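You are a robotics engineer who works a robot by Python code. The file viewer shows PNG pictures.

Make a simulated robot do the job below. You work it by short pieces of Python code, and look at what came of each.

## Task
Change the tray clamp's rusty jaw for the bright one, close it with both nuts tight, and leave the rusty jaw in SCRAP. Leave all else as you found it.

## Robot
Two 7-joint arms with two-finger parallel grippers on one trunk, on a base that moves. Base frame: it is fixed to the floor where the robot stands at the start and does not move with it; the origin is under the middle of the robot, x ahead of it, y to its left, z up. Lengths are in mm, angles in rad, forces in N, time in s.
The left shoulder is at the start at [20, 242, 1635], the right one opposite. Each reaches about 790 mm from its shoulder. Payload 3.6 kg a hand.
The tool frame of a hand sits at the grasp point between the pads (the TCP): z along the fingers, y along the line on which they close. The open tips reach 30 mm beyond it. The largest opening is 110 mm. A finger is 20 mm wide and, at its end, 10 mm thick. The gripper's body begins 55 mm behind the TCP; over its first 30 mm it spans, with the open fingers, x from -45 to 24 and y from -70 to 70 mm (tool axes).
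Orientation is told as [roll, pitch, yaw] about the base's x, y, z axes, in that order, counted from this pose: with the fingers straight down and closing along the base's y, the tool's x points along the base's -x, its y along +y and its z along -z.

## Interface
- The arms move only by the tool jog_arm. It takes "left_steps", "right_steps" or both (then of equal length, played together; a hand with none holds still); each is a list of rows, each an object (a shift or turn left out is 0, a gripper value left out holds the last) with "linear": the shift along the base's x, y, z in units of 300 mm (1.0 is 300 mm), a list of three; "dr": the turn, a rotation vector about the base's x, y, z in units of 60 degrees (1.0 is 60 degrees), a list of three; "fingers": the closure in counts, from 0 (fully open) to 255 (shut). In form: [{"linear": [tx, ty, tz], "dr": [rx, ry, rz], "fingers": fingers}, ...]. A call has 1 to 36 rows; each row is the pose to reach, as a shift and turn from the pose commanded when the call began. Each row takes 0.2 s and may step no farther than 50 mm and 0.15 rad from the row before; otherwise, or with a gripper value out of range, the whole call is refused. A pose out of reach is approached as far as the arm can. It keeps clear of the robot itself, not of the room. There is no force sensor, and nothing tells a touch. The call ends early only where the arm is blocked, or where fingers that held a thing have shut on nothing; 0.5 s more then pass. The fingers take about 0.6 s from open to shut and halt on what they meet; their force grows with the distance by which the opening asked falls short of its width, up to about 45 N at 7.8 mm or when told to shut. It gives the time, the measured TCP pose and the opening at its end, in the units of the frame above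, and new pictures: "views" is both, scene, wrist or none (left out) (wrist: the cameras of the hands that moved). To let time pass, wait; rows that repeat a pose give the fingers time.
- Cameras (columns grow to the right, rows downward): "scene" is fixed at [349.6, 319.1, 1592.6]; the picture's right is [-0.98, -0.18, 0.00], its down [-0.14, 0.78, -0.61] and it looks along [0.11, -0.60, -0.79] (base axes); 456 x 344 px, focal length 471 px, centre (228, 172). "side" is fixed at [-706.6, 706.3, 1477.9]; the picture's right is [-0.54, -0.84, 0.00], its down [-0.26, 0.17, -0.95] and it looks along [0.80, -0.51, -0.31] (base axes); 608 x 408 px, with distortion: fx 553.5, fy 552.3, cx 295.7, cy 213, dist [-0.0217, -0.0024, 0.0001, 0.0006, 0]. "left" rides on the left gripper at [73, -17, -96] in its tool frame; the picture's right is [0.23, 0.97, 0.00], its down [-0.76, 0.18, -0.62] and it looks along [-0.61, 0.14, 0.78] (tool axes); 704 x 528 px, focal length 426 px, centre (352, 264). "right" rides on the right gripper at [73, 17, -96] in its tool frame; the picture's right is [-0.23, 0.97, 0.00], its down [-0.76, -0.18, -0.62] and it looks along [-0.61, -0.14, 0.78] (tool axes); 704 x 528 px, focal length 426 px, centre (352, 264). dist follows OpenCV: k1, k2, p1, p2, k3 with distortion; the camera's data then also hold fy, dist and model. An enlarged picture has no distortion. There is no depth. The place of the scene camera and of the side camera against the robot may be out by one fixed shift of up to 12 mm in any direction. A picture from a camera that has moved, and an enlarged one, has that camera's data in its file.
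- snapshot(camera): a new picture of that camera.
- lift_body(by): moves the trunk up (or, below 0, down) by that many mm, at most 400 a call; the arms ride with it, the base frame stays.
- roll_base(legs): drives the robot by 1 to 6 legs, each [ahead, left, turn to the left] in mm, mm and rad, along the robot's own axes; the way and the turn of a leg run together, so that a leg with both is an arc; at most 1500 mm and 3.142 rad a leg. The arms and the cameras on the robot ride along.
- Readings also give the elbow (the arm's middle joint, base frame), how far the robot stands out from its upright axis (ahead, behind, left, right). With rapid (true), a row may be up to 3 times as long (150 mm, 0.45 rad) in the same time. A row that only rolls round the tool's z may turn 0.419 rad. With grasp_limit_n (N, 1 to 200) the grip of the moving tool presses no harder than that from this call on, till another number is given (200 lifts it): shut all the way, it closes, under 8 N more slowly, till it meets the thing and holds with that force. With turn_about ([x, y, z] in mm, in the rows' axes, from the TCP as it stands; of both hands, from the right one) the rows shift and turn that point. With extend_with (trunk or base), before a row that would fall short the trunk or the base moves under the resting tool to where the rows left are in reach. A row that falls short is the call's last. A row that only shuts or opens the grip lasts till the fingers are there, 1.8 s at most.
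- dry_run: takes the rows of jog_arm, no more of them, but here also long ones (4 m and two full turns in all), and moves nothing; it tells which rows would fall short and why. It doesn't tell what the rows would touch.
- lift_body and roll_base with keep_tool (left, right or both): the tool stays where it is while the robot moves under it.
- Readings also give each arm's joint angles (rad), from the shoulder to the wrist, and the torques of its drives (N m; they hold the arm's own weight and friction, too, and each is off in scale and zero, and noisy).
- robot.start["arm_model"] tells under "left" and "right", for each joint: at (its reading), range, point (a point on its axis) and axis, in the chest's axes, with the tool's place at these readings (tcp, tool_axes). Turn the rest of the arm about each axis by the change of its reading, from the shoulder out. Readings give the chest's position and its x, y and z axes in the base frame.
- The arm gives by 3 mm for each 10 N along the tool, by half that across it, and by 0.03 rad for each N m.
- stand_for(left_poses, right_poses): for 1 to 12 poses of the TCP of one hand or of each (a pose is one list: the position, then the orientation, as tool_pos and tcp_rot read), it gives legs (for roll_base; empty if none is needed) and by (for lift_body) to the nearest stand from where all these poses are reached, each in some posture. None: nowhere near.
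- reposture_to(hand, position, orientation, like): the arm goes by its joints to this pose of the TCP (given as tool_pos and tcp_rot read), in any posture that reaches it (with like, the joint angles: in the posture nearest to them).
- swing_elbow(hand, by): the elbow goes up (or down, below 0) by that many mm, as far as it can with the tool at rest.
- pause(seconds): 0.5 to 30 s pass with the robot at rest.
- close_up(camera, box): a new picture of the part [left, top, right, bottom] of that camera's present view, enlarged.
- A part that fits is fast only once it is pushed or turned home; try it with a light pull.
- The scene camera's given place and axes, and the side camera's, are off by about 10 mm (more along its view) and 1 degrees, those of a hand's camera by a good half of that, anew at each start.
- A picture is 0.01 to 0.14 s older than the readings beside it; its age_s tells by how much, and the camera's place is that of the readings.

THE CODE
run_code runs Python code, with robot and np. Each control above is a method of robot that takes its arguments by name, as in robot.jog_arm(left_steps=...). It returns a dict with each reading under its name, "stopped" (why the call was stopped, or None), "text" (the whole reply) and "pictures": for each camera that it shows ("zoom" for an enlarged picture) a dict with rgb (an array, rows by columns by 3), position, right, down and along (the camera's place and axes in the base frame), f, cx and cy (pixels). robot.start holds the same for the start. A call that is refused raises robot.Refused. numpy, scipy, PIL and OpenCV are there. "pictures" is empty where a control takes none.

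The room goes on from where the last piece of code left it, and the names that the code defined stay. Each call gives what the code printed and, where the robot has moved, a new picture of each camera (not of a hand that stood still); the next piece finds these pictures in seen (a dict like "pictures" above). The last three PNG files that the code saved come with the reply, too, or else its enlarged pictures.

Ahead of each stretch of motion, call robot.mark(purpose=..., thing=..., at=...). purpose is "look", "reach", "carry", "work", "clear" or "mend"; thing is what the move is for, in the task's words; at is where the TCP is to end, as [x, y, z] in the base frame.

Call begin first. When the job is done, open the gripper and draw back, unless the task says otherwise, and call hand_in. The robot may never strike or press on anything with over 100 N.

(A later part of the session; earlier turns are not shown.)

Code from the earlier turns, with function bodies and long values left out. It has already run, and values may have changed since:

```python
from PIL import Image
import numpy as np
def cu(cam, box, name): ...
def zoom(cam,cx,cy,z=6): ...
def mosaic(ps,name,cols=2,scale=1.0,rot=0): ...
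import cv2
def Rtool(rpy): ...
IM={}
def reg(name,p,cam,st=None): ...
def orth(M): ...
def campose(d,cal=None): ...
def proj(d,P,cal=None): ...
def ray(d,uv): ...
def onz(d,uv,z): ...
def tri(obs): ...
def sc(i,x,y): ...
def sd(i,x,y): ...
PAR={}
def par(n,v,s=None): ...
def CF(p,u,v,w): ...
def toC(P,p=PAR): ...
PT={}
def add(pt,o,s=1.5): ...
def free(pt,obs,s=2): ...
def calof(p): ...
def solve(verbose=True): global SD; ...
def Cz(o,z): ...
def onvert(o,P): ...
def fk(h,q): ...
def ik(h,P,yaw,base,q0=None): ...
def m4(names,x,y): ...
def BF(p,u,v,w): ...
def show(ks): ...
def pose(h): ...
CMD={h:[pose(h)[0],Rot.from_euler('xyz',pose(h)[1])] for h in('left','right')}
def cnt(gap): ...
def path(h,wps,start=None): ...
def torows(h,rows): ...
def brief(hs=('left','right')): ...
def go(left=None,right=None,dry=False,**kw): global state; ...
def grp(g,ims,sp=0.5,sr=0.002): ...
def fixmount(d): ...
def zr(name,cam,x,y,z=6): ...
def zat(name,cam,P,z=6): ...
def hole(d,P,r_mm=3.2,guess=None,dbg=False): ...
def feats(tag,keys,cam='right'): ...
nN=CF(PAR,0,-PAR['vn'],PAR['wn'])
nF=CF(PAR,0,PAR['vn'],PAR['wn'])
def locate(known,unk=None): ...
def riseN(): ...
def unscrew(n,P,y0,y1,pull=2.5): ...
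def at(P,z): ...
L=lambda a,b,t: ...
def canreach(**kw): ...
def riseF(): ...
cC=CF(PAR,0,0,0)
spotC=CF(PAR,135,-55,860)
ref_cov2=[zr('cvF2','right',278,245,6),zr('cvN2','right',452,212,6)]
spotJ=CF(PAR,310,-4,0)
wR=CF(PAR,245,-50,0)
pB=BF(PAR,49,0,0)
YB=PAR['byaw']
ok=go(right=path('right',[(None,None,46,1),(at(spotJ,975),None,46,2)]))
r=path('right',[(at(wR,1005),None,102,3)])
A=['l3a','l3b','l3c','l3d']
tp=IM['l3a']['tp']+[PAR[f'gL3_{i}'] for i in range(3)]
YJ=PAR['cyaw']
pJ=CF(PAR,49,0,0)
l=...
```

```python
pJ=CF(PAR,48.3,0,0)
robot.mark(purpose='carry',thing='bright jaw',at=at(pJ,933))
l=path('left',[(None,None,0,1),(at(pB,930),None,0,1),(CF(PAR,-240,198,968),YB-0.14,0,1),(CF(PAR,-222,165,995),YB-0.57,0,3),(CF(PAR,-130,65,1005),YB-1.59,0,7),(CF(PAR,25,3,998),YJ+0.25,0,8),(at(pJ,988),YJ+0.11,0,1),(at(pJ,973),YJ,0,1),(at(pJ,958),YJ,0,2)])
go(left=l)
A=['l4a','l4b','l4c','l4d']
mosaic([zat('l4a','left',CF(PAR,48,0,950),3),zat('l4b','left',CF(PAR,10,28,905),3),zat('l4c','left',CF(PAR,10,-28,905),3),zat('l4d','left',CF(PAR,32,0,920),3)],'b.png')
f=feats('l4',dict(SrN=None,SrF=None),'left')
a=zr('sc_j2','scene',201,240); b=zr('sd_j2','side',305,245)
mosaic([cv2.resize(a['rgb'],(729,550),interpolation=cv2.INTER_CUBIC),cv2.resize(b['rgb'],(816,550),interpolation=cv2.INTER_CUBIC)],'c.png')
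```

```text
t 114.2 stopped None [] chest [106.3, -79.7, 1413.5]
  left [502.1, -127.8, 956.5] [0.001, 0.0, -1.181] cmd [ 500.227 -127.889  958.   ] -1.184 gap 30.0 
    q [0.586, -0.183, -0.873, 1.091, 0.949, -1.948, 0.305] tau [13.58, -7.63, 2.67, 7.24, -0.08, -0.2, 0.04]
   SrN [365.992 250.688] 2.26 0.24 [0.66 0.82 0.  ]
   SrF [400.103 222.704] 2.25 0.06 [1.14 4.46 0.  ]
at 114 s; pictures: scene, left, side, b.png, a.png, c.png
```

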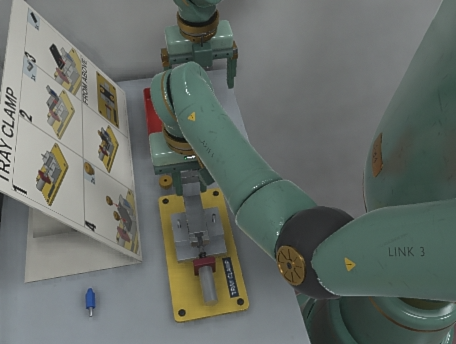

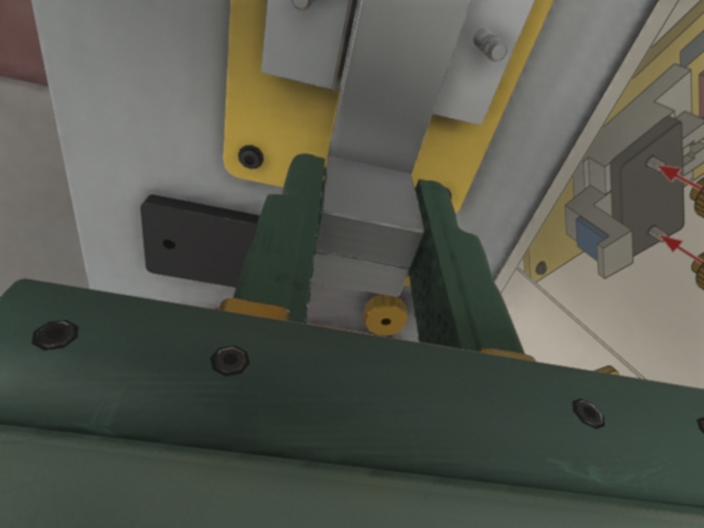

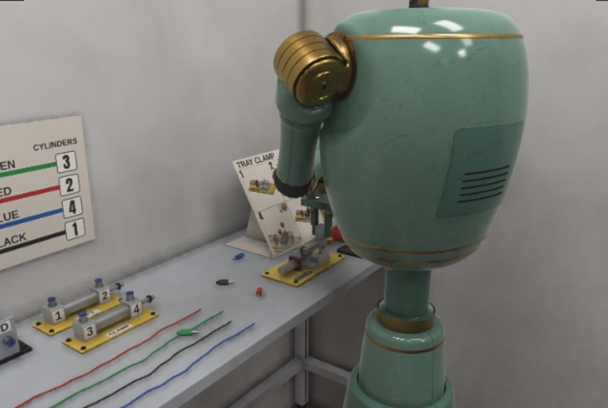

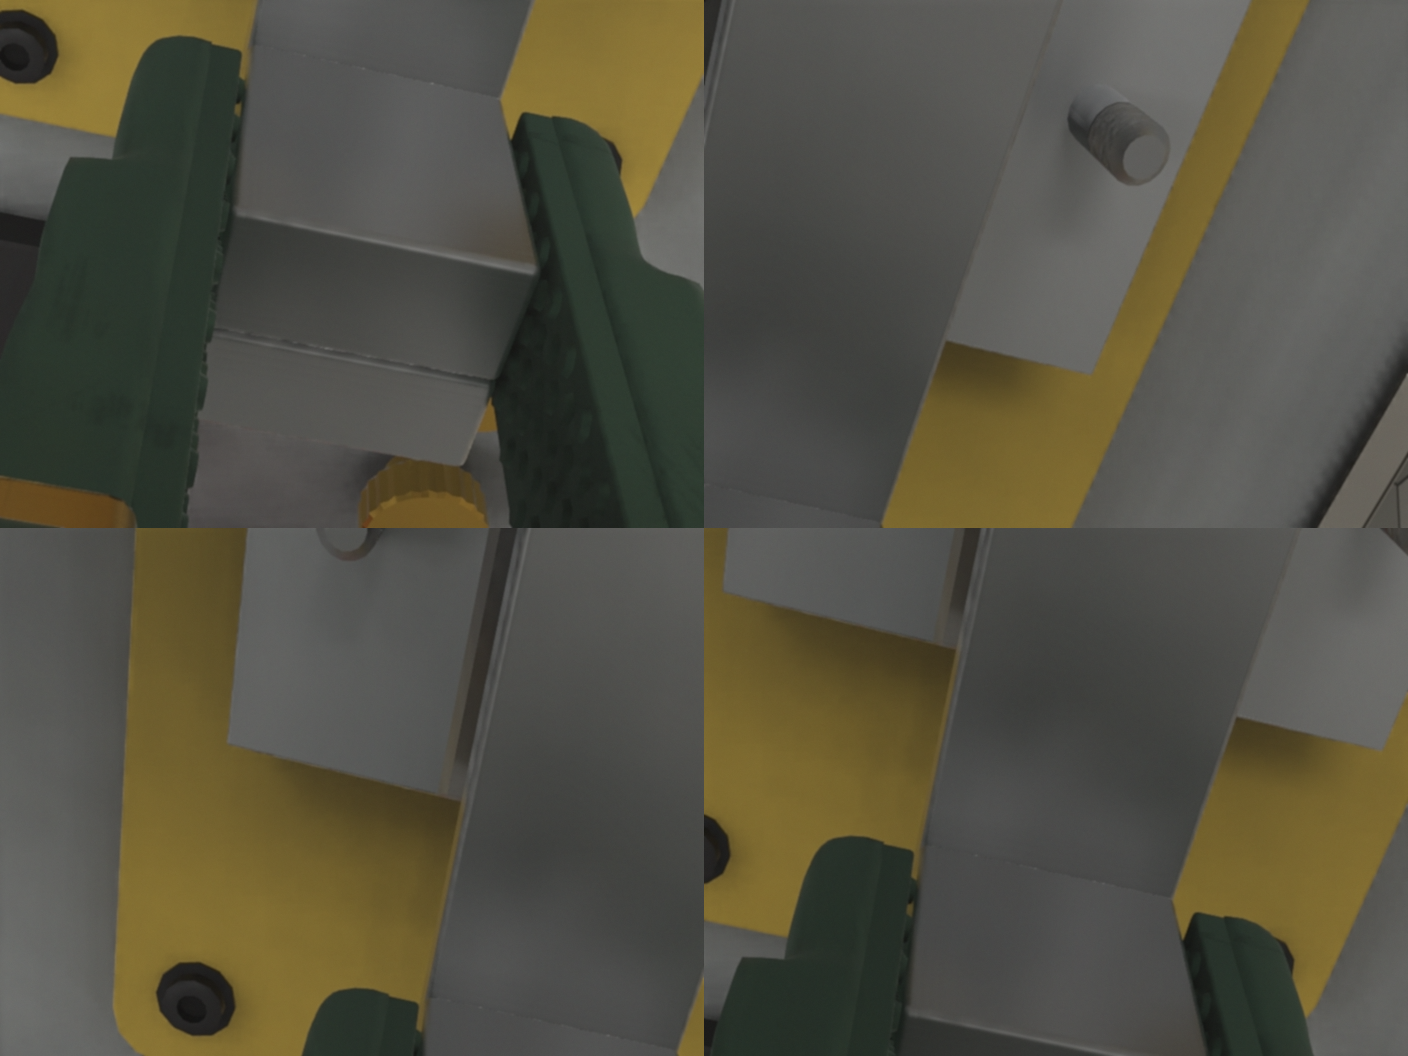

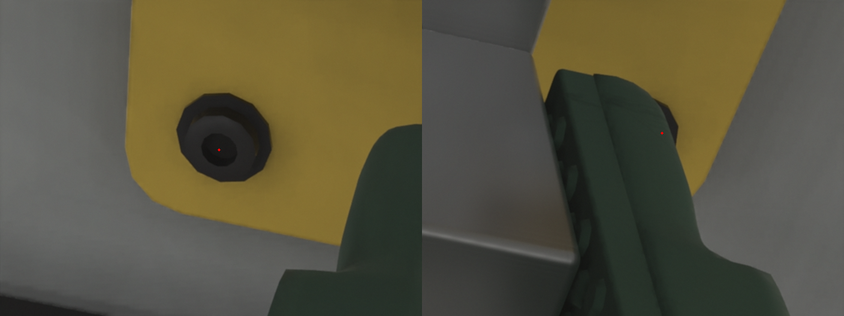

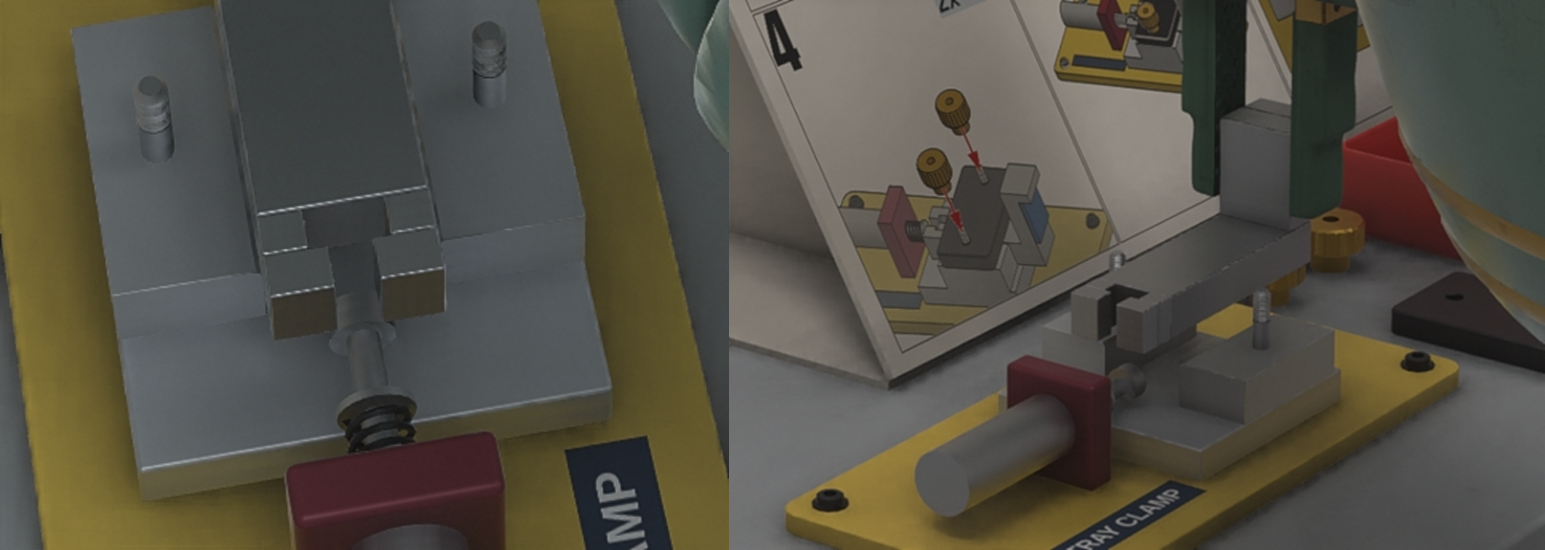

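```python
def held(tag,dz):
    for n,v,s in [('u',0,10),('v',0,10),('w',dz,10),('rx',0,.02),('ry',0,.02),('rz',0,.03)]: par(tag+n,v,s)
    def HF(p,u,v,w):
        c=np.array([49,0,p['wp']]); X=np.array([u,v,w])-c
        X=X+np.cross([p[tag+'rx'],p[tag+'ry'],p[tag+'rz']],X)+c+[p[tag+'u'],p[tag+'v'],p[tag+'w']]
        return CF(p,*X)
    for nm,s in (('N',-1),('F',1)):
        for k,(a,b) in dict(jE=('uj','wj'),jEb=('uj','wb'),pT=('up','wp'),pB=('up','wj'),lip=('ulip','wp'),sl=('usl','wj')).items():
            PT[tag+k+nm]=lambda p,d,s=s,a=a,b=b:HF(p,p[a],s*p['vj'],p[b])
    return HF
par('usl',-32.4,3); par('ug2',28,5)
for nm,s in (('N',-1),('F',1)):
    PT['sl'+nm]=lambda p,d,s=s:CF(p,p['usl'],p['jv0']+s*p['vj'],p['wj'])
    PT['g2'+nm]=lambda p,d,s=s:CF(p,p['ug2'],s*p['vb'],p['wg'])
add('slN',('r2g',(879-704,903-528)),4); add('slF',('r2g',(1297-704,768-528)),4)
add('slN',('sc_jaw0',(439/1.6,270.5/1.6)),1.5); add('slF',('sc_jaw0',(271/1.6,298/1.6)),1.5)
HF=held('h1',24)
S=lambda x,y:('sc_j2',(x/1.6,y/1.6)); D=lambda x,y:('sd_j2',((x-729)/1.342,y/1.3415))
for pt,o,s in [('h1pTN',m4(A,236,210),3),('h1pTF',m4(A,540,270),3),('h1lipF',m4(A,463,466),3),('h1pBN',m4(A,254,43),3),('h1pBF',m4(A,501,97),3),
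 ('studF',m4(A,1145,157),1),('SrN',f['SrN'],1),('g2F',m4(A,1091,375),2),('g2N',m4(A,228,743),2),('g2F',('r6a',(252,57)),2),('g2N',('r6b',(1060-704,17)),2),('g2F',S(73,30),1.5),
 ('pad1-1',m4(A,242,51),2.5),('pad11',m4(A,522,112),2.5),
 ('h1jEN',S(444,266),1.5),('h1jEF',S(269,297),1.5),('h1jEbN',S(446,316),1.5),('h1jEbF',S(274,340),1.5),('h1slN',S(427,186),1.5),('h1slF',S(257,215),1.5),
 ('h1jEN',D(1142,311),2),('h1jEbN',D(1142,351),2),('h1jEF',D(1072,292),2),('h1jEbF',D(1073,332),2),('h1pTF',D(1221,114),2),('h1pBF',D(1220,213),2)]: add(pt,o,s)
grp('gL4',A+['l4SrN'],0.8); solve(); show('h1u h1v h1w h1rx h1ry h1rz usl uj up jv0')
print('slot now',toC(HF(PAR,-36.2,0,PAR['wb'])),'post',toC(HF(PAR,28,0,PAR['wb'])))
def CzG(o,z):
    d=IM[o[0]]; e=np.array([PAR[f"{d['grp']}_{i}"] for i in range(6)]); oo,v=ray(*o)
    oo=oo+e[:3]+np.cross(e[3:],oo-d['tp']); v=v+np.cross(e[3:],v); return toC(oo+v*(z-oo[2])/v[2])
print('head',CzG(('r2g',(1075-704,823-528)),893.6),CzG(('r2g',(1060-704,729-528)),893.6))
print('slot',CzG(('r2g',(985-704,868-528)),895.4),CzG(('r2g',(1003-704,738-528)),895.4),CzG(('r2g',(1115-704,699-528)),895.4))
print('tool',toC(IM['l4a']['tp']+[PAR[f'gL4_{i}'] for i in range(3)]),toC(CMD['left'][0]))
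```

```text
cost 55.65687140641042 186
  big pBN r0a [-6.143 -2.631]
{'h1u': (1.759, 0.396), 'h1v': (1.215, 0.263), 'h1w': (25.524, 0.634), 'h1rx': (-0.001, 0.008), 'h1ry': (-0.0, 0.006), 'h1rz': (0.001, 0.004), 'usl': (-33.191, 0.183), 'uj': (-48.803, 0.135), 'up': (40.263, 0.146), 'jv0': (-0.057, 0.078)}
slot now [-34.426   1.098 905.168] post [ 29.774   1.138 905.186]
head [-33.862  -0.424 893.6  ] [-39.942  -0.099 893.6  ]
slot [-33.331  -7.184 895.4  ] [-40.923  -4.023 895.4  ] [-40.983   3.779 895.4  ]
tool [ 49.673   1.065 957.735] [ 48.303  -0.081 958.   ]
at 114 s; pictures: none, as the robot has not moved
```

```python
pJ=CF(PAR,48.3-1.8,-0.08-1.15,0)
go(left=path('left',[(at(pJ,951.5),YJ,0,2)]))
def wire(d,HF,col=(255,0,0),scale=2):
    im=cv2.resize(d['rgb'],None,fx=scale,fy=scale,interpolation=cv2.INTER_CUBIC)
    p=PAR
    for u,w in [(p['uj'],p['wj']),(p['uj'],p['wb']),(p['usl'],p['wj']),(p['up'],p['wj']),(p['up'],p['wp'])]:
        for s in(-1,1):
            x=proj(d,HF(p,u,s*p['vj'],w))*scale-0.5; cv2.circle(im,(int(x[0]*16),int(x[1]*16)),24,col,-1,cv2.LINE_AA,4)
    return im
a=zr('sc_j3','scene',201,240); b=zr('sd_j3','side',305,245)
H=lambda p,u,v,w:CF(p,u+0.2,v,w+18.3)
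Image.fromarray(wire(a,H,scale=3)).save('c.png'); Image.fromarray(wire(b,H,scale=3)[150:950,600:1500]).save('a.png')
A=['l5a','l5b','l5c','l5d']
mosaic([zat('l5a','left',CF(PAR,48,0,945),3),zat('l5b','left',CF(PAR,10,28,905),3),zat('l5c','left',CF(PAR,10,-28,905),3),zat('l5d','left',CF(PAR,32,0,920),3)],'b.png')
```

```text
t 114.8 stopped None [] chest [106.3, -79.9, 1413.5]
  left [498.8, -127.1, 950.9] [0.001, -0.001, -1.18] cmd [ 498.482 -126.653  951.5  ] -1.184 gap 30.0 
    q [0.579, -0.18, -0.88, 1.082, 0.937, -1.922, 0.295] tau [13.89, -7.5, 2.58, 7.1, -0.08, -0.17, 0.03]
at 115 s; pictures: scene, left, side, c.png, a.png, b.png
```

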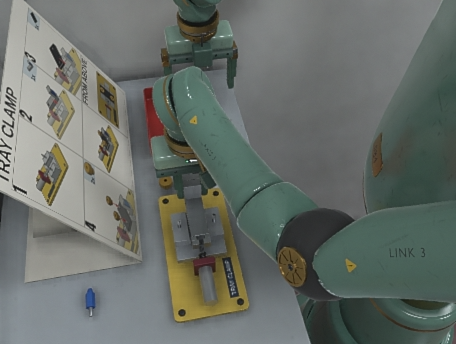

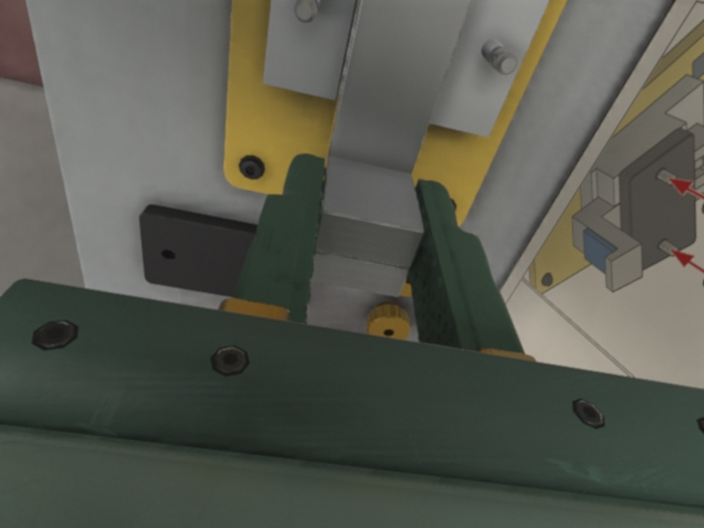

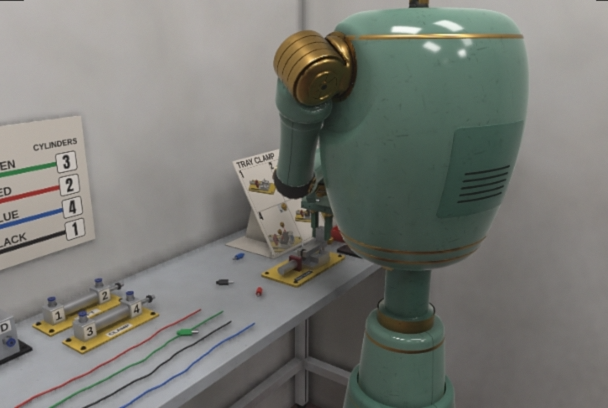

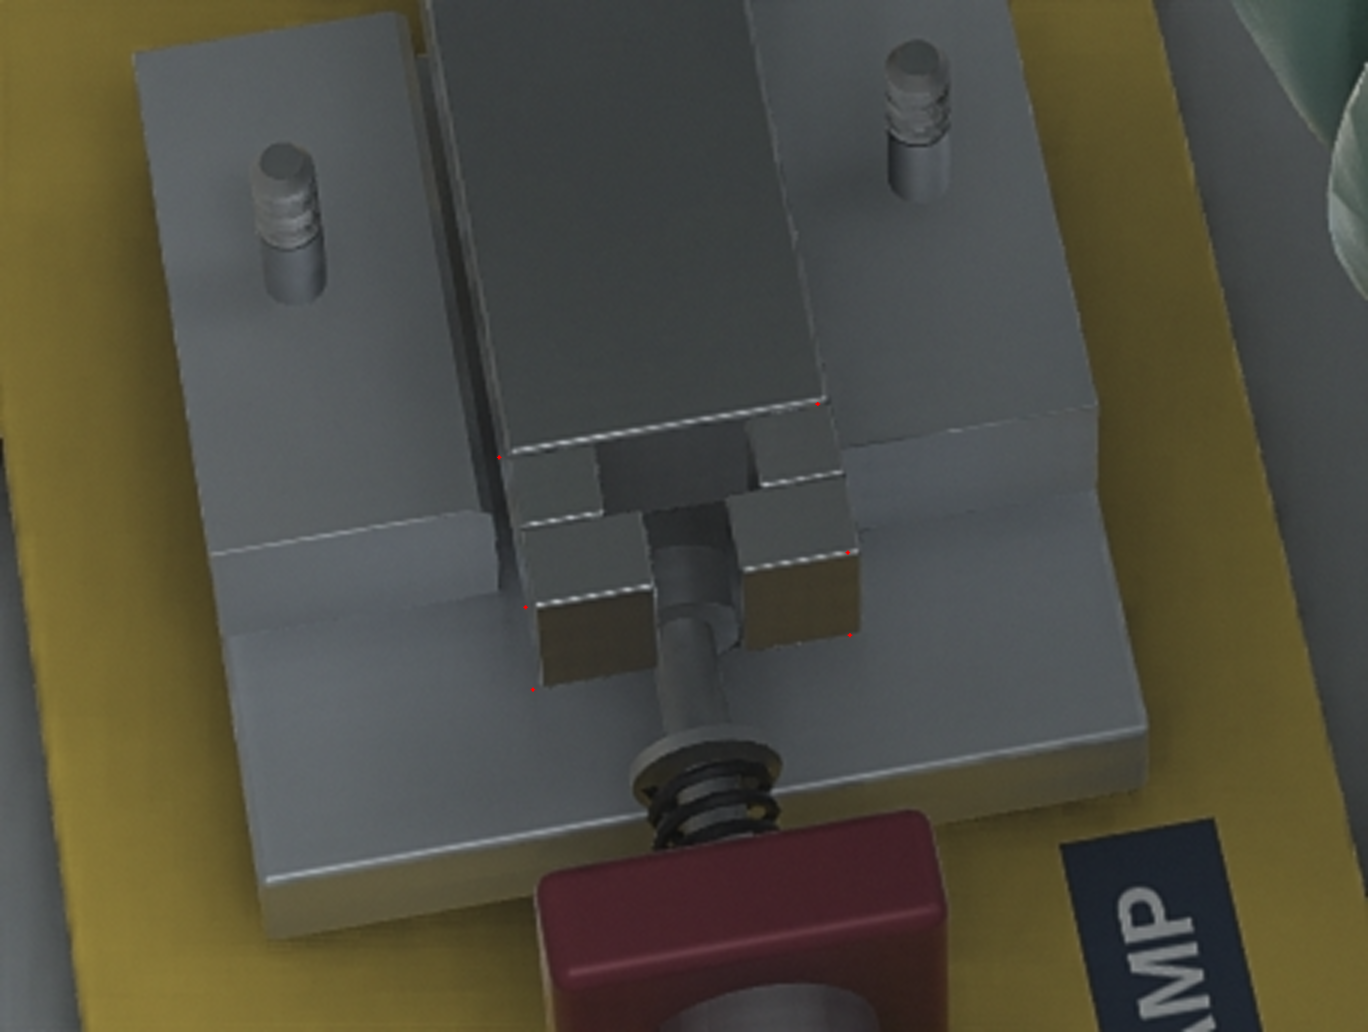

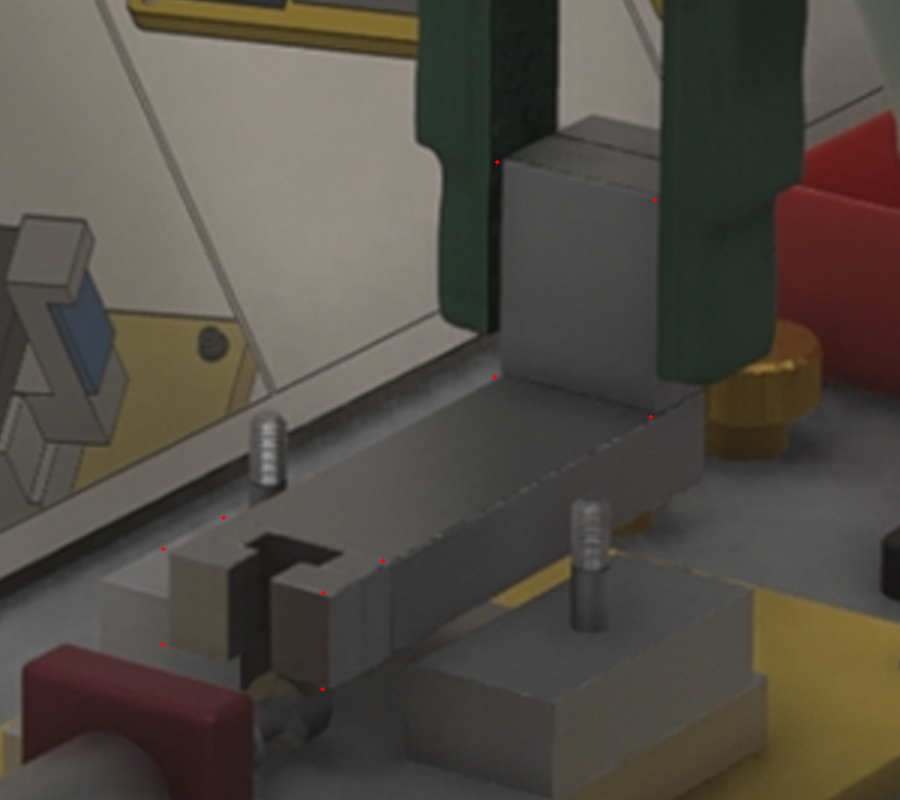

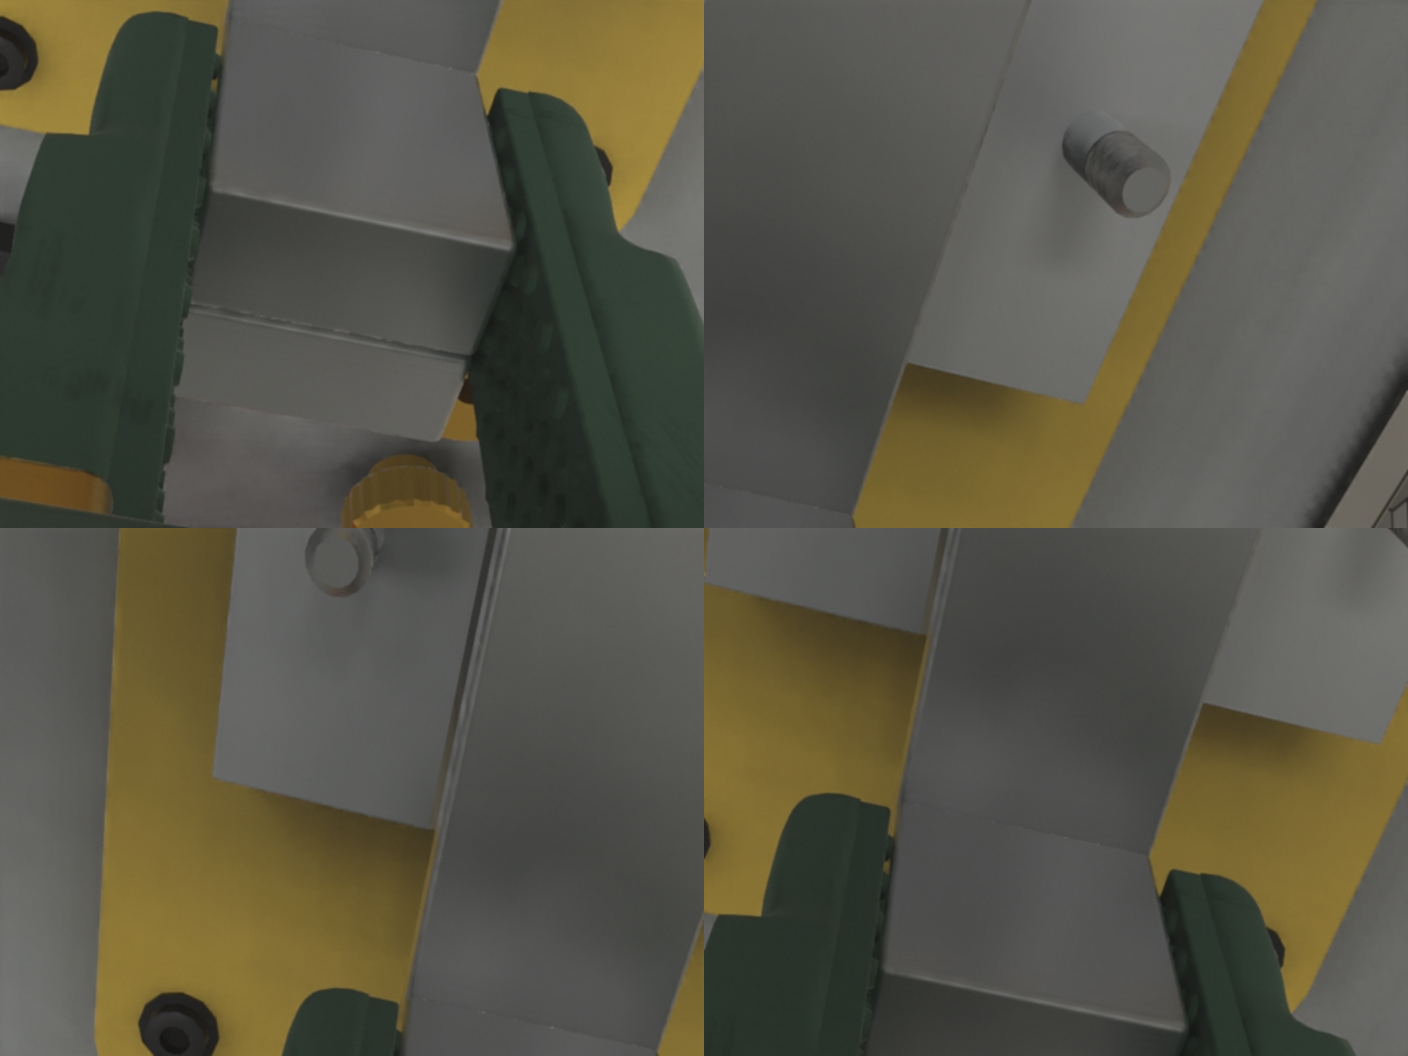

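```python
pJ=CF(PAR,46.5,-1.23+0.6,0)
go(left=path('left',[(at(pJ,949.5),YJ,0,1),(at(pJ,944),YJ,0,3)]))
a=zr('sc_j4','scene',201,240); b=zr('sd_j4','side',305,245)
H=lambda p,u,v,w:CF(p,u+0.2,v,w+10.8)
Image.fromarray(wire(a,H,scale=3)).save('c.png'); Image.fromarray(wire(b,H,scale=3)[150:950,600:1500]).save('a.png')
```

```text
t 115.9 stopped None [] chest [106.2, -79.8, 1413.5]
  left [500.9, -128.1, 942.9] [0.001, -0.001, -1.18] cmd [ 499.038 -126.427  944.   ] -1.184 gap 30.0 
    q [0.583, -0.182, -0.89, 1.047, 0.922, -1.878, 0.272] tau [14.03, -8.2, 2.52, 6.94, -0.14, -0.1, -0.02]
at 116 s; pictures: scene, left, side, c.png, a.png
```

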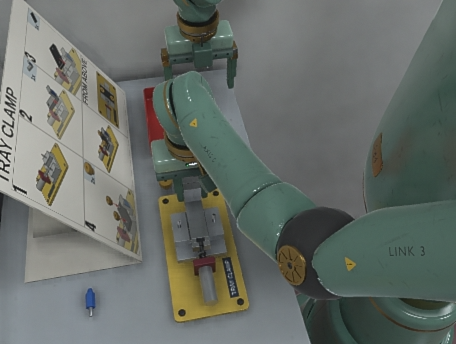

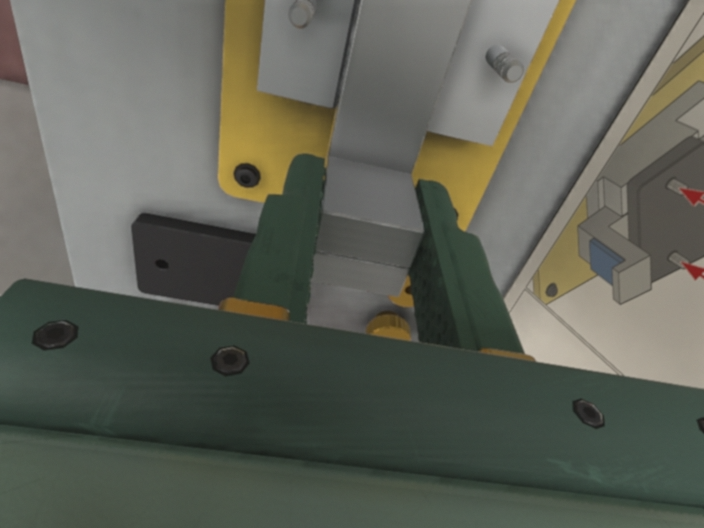

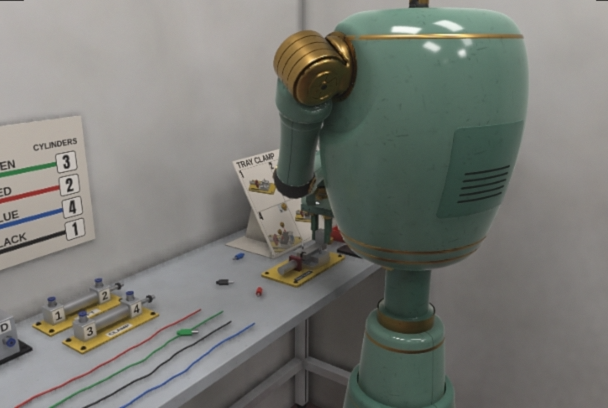

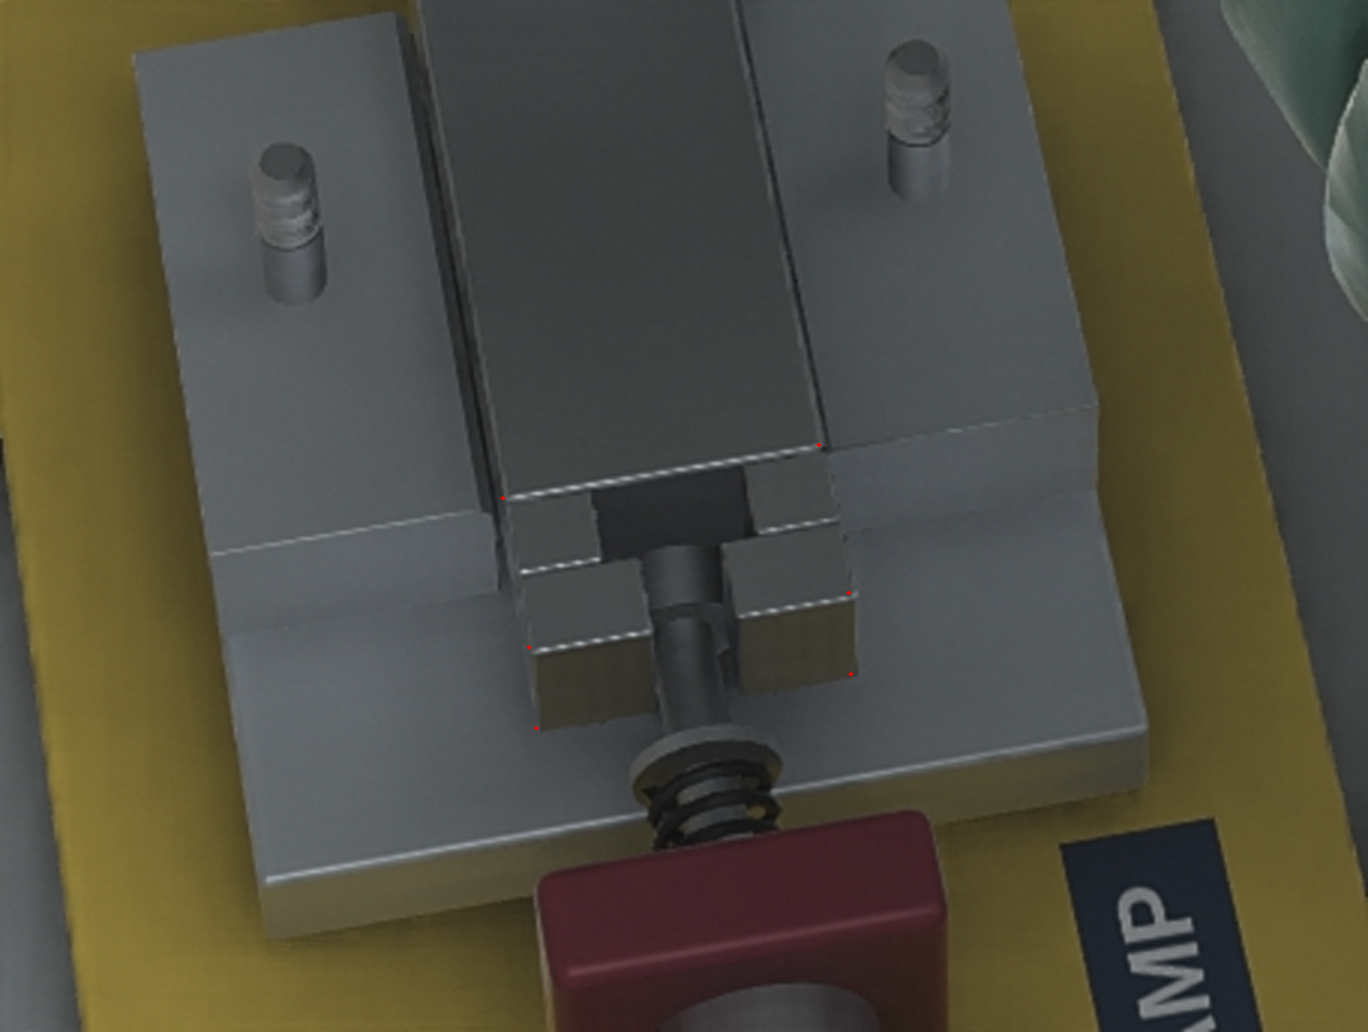

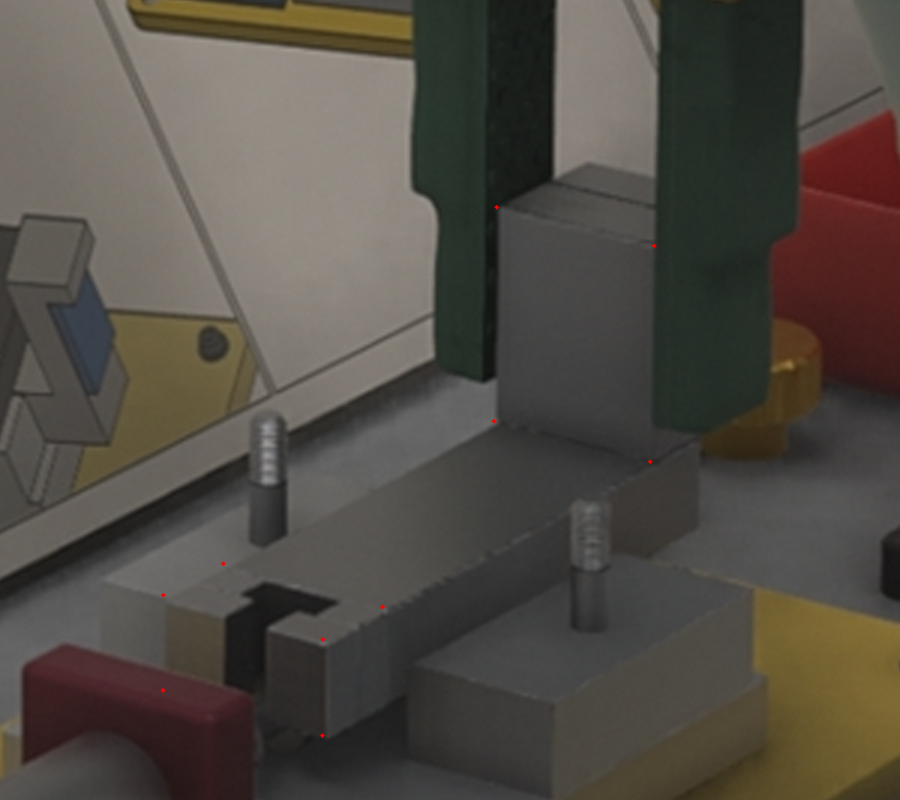

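```python
go(left=path('left',[(at(pJ,932),YJ,0,4)]))
a=zr('sc_j5','scene',201,240); b=zr('sd_j5','side',305,245)
mosaic([a,IM['sc_jaw0']],'a.png',2,1.6); mosaic([b,IM['sd_jaw0']],'b.png',2,1.25)
```

```text
t 117.1 stopped None [] chest [106.2, -79.9, 1413.5]
  left [500.3, -126.8, 932.2] [0.001, 0.005, -1.183] cmd [ 499.038 -126.427  932.   ] -1.184 gap 30.0 
    q [0.592, -0.192, -0.902, 0.991, 0.902, -1.822, 0.241] tau [13.53, -7.25, 2.71, 5.73, -0.12, -0.25, -0.04]
at 117 s; pictures: scene, left, side, a.png, b.png
```

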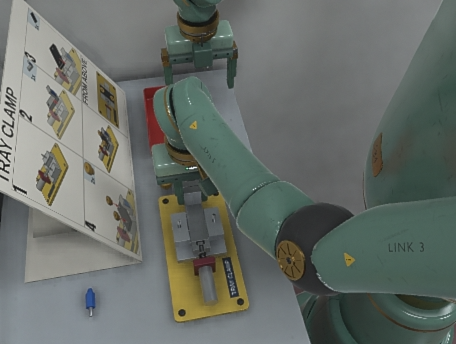

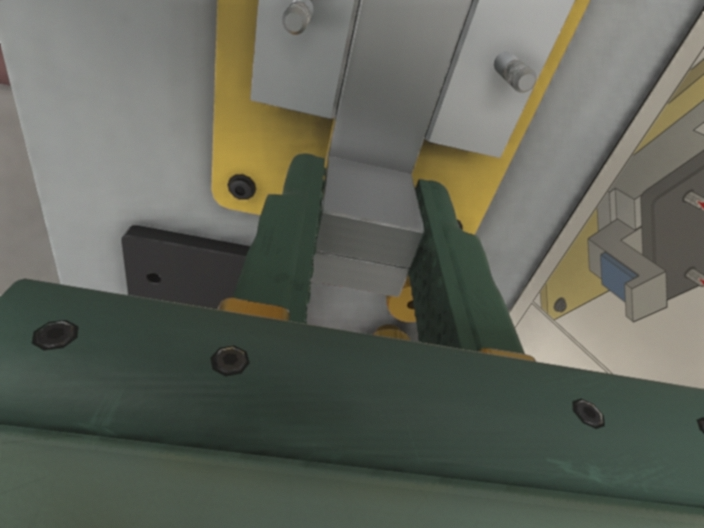

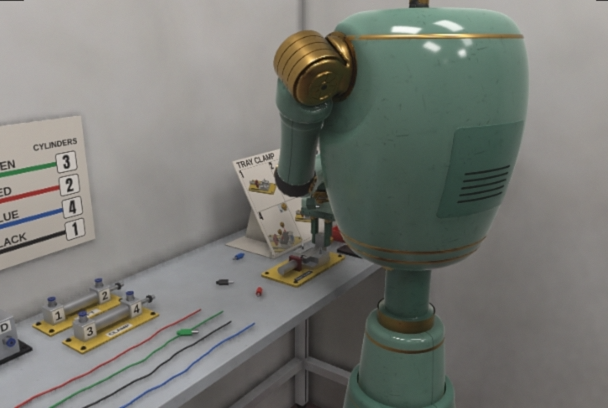

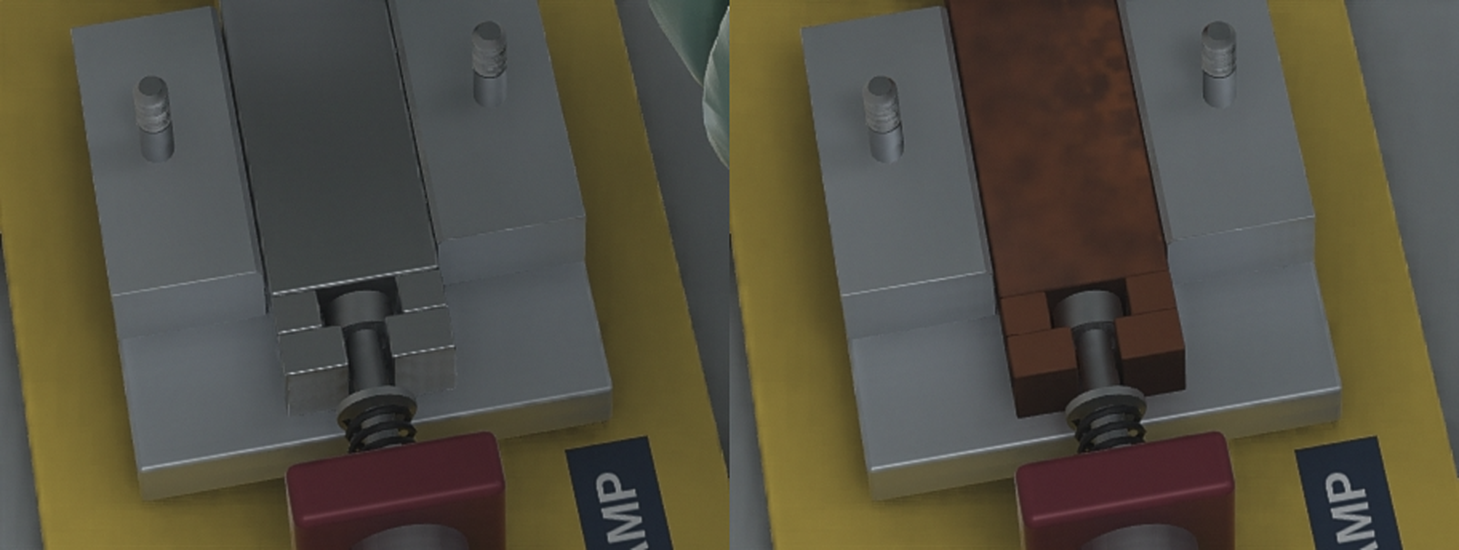

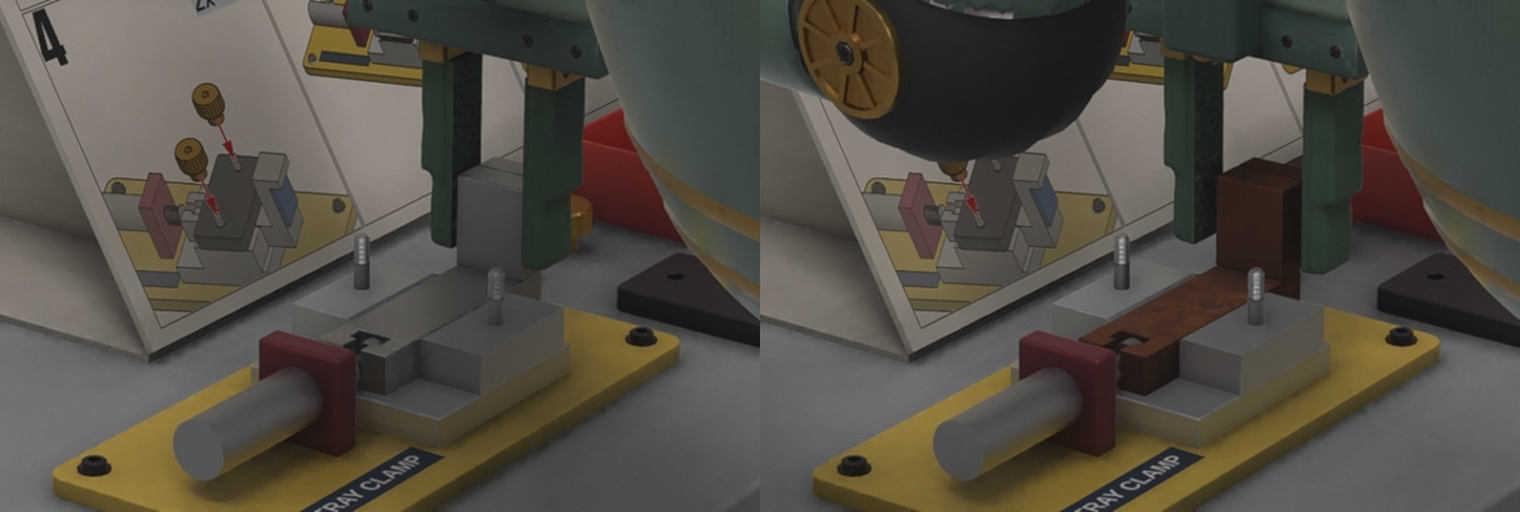

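```python
robot.mark(purpose='clear',thing='bright jaw',at=[500,250,1020])
ok=go(left=path('left',[(None,None,50,1),(at(pJ,955),None,50,1),(CF(PAR,42,0,990),None,50,1),(CF(PAR,5,3,1012),YJ+0.1,50,1),(CF(PAR,-130,40,1020),YJ+0.4,50,3),([500,250,1020],-0.4,50,5)]))
robot.mark(purpose='reach',thing='cover plate',at=at(spotC,893))
if ok: ok=go(right=path('right',[(at(L(wR,spotC,.9),955),None,102,3),(at(spotC,928),None,102,1),(at(spotC,905),None,102,1),(at(spotC,893.3),None,102,2)]))
a,b=zr('cvF3','right',278,245,6),zr('cvN3','right',452,212,6)
mosaic([a,b]+ref_cov2,'b.png',2,0.8)
```

```text
t 120.3 stopped None [] chest [105.8, -80.1, 1413.8]
  left [500.6, 248.4, 1020.6] [-0.004, 0.001, -0.4] cmd [ 500.  250. 1020.] -0.4 gap 50.0 
    q [0.265, 0.449, -0.145, 1.721, 1.419, -2.414, 0.726] tau [9.71, 4.66, 3.35, 5.44, -0.15, -0.05, 0.02]
t 122.2 stopped None [] chest [105.9, -79.5, 1413.8]
  right [482.2, -229.5, 892.9] [0.001, 0.001, 1.96] cmd [ 482.162 -228.984  893.3  ] 1.958 gap 102.0 
    q [0.819, 0.483, -1.536, 1.407, 1.306, -1.379, -0.517] tau [10.23, 0.66, 4.0, 2.1, 0.04, 0.02, 0.03]
at 122 s; pictures: scene, right, left, side, b.png
```

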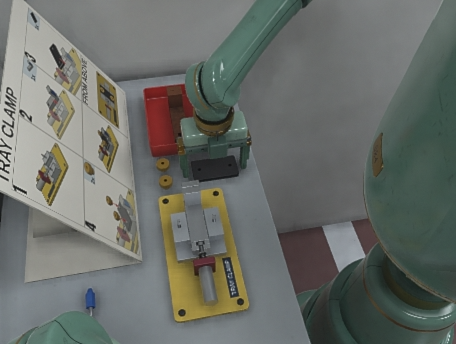

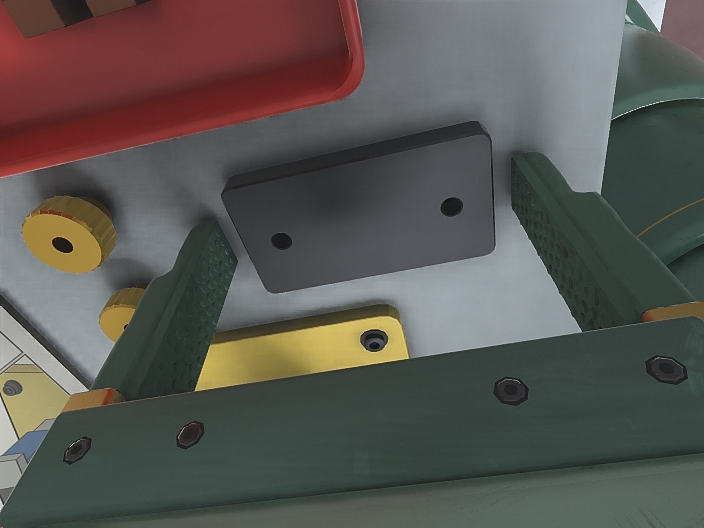

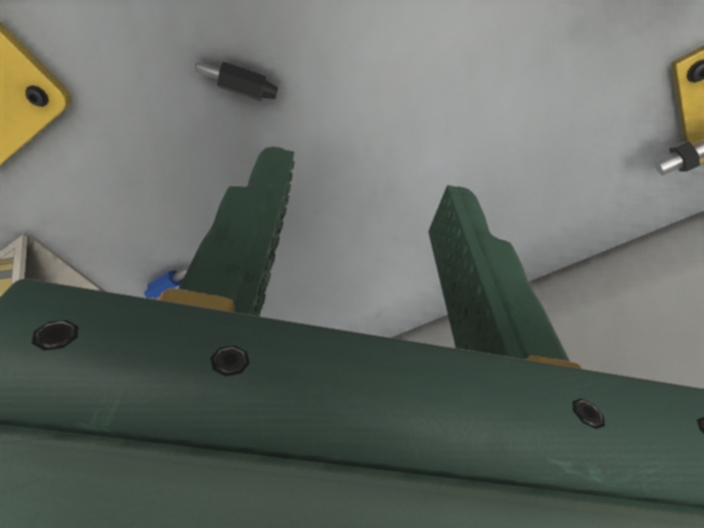

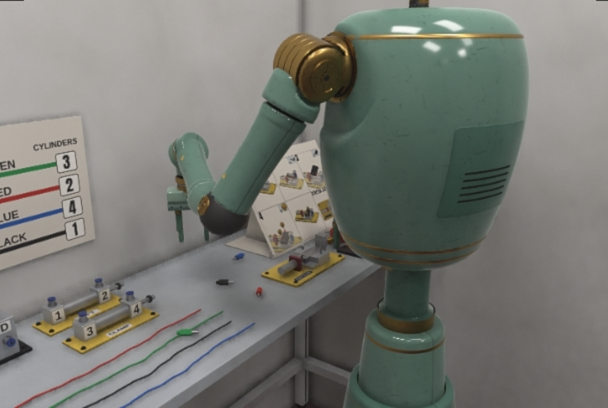

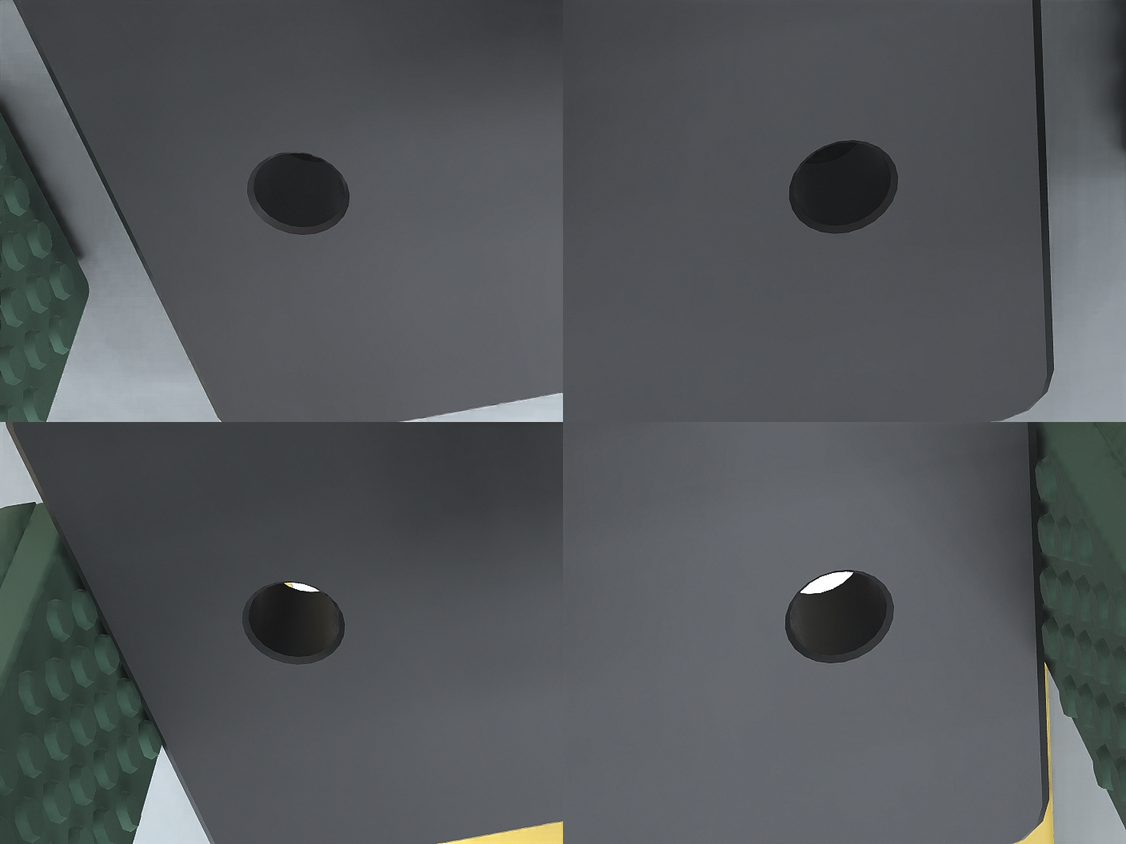

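```python
robot.mark(purpose='carry',thing='cover plate',at=at(cC,929))
ok=go(right=path('right',[(None,None,0,1),(at(spotC,915),None,0,1),(at(spotC,955),None,0,1),(at(L(cC,spotC,.85),984),None,0,1),(at(L(cC,spotC,.12),988),None,0,3),(at(cC,980),None,0,1),(at(cC,956),None,0,2)]))
a,b=zr('cvF4','right',278,245,6),zr('cvN4','right',452,212,6)
mosaic([a,b]+ref_cov2,'b.png',2,0.8)
f=feats('t',dict(SlN=None,SlF=None))
zr('cvfull4','right',0,0,1); zr('cvside4','side',305,245); zr('cvscene4','scene',198,215)
mosaic([IM['cvside4'],IM['cvside2']],'a.png',2,1.25); mosaic([IM['cvscene4'],IM['cvscene2']],'c.png',2,1.6)
for n in ['cvscene4','cvscene2']:
    for P in (nN,nF):
        c,r,s=hole(IM[n],at(P,932.5),3.5); print(n,c,r,s,toC(onz(n,c,932.5)))
```

```text
t 125.0 stopped None [] chest [105.9, -79.5, 1413.8]
  right [483.0, -83.1, 955.2] [0.001, 0.001, 1.958] cmd [481.978 -83.073 956.   ] 1.958 gap 87.5 
    q [0.935, 0.15, -1.559, 1.339, 1.435, -1.618, -0.22] tau [11.88, -1.68, 4.36, 2.89, 0.07, -0.05, 0.05]
   SlN [346.501 269.475] 2.3 0.38 [0.04 1.01 0.  ]
   SlF [345.605 269.863] 2.31 0.33 [0.35 1.22 0.  ]
cvscene4 [322.572 136.673] 3.1500000000000004 0.057319906 [  0.569 -29.892 932.5  ]
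cvscene4 [107.457 169.546] 3.1500000000000004 0.05014188 [  1.108  29.871 932.5  ]
cvscene2 [324.844 134.942] 3.1500000000000004 0.06279267 [  1.01  -30.612 932.5  ]
cvscene2 [105.719 169.118] 3.1500000000000004 0.05526535 [  1.334  30.319 932.5  ]
at 125 s; pictures: scene, right, side, b.png, a.png, c.png
```

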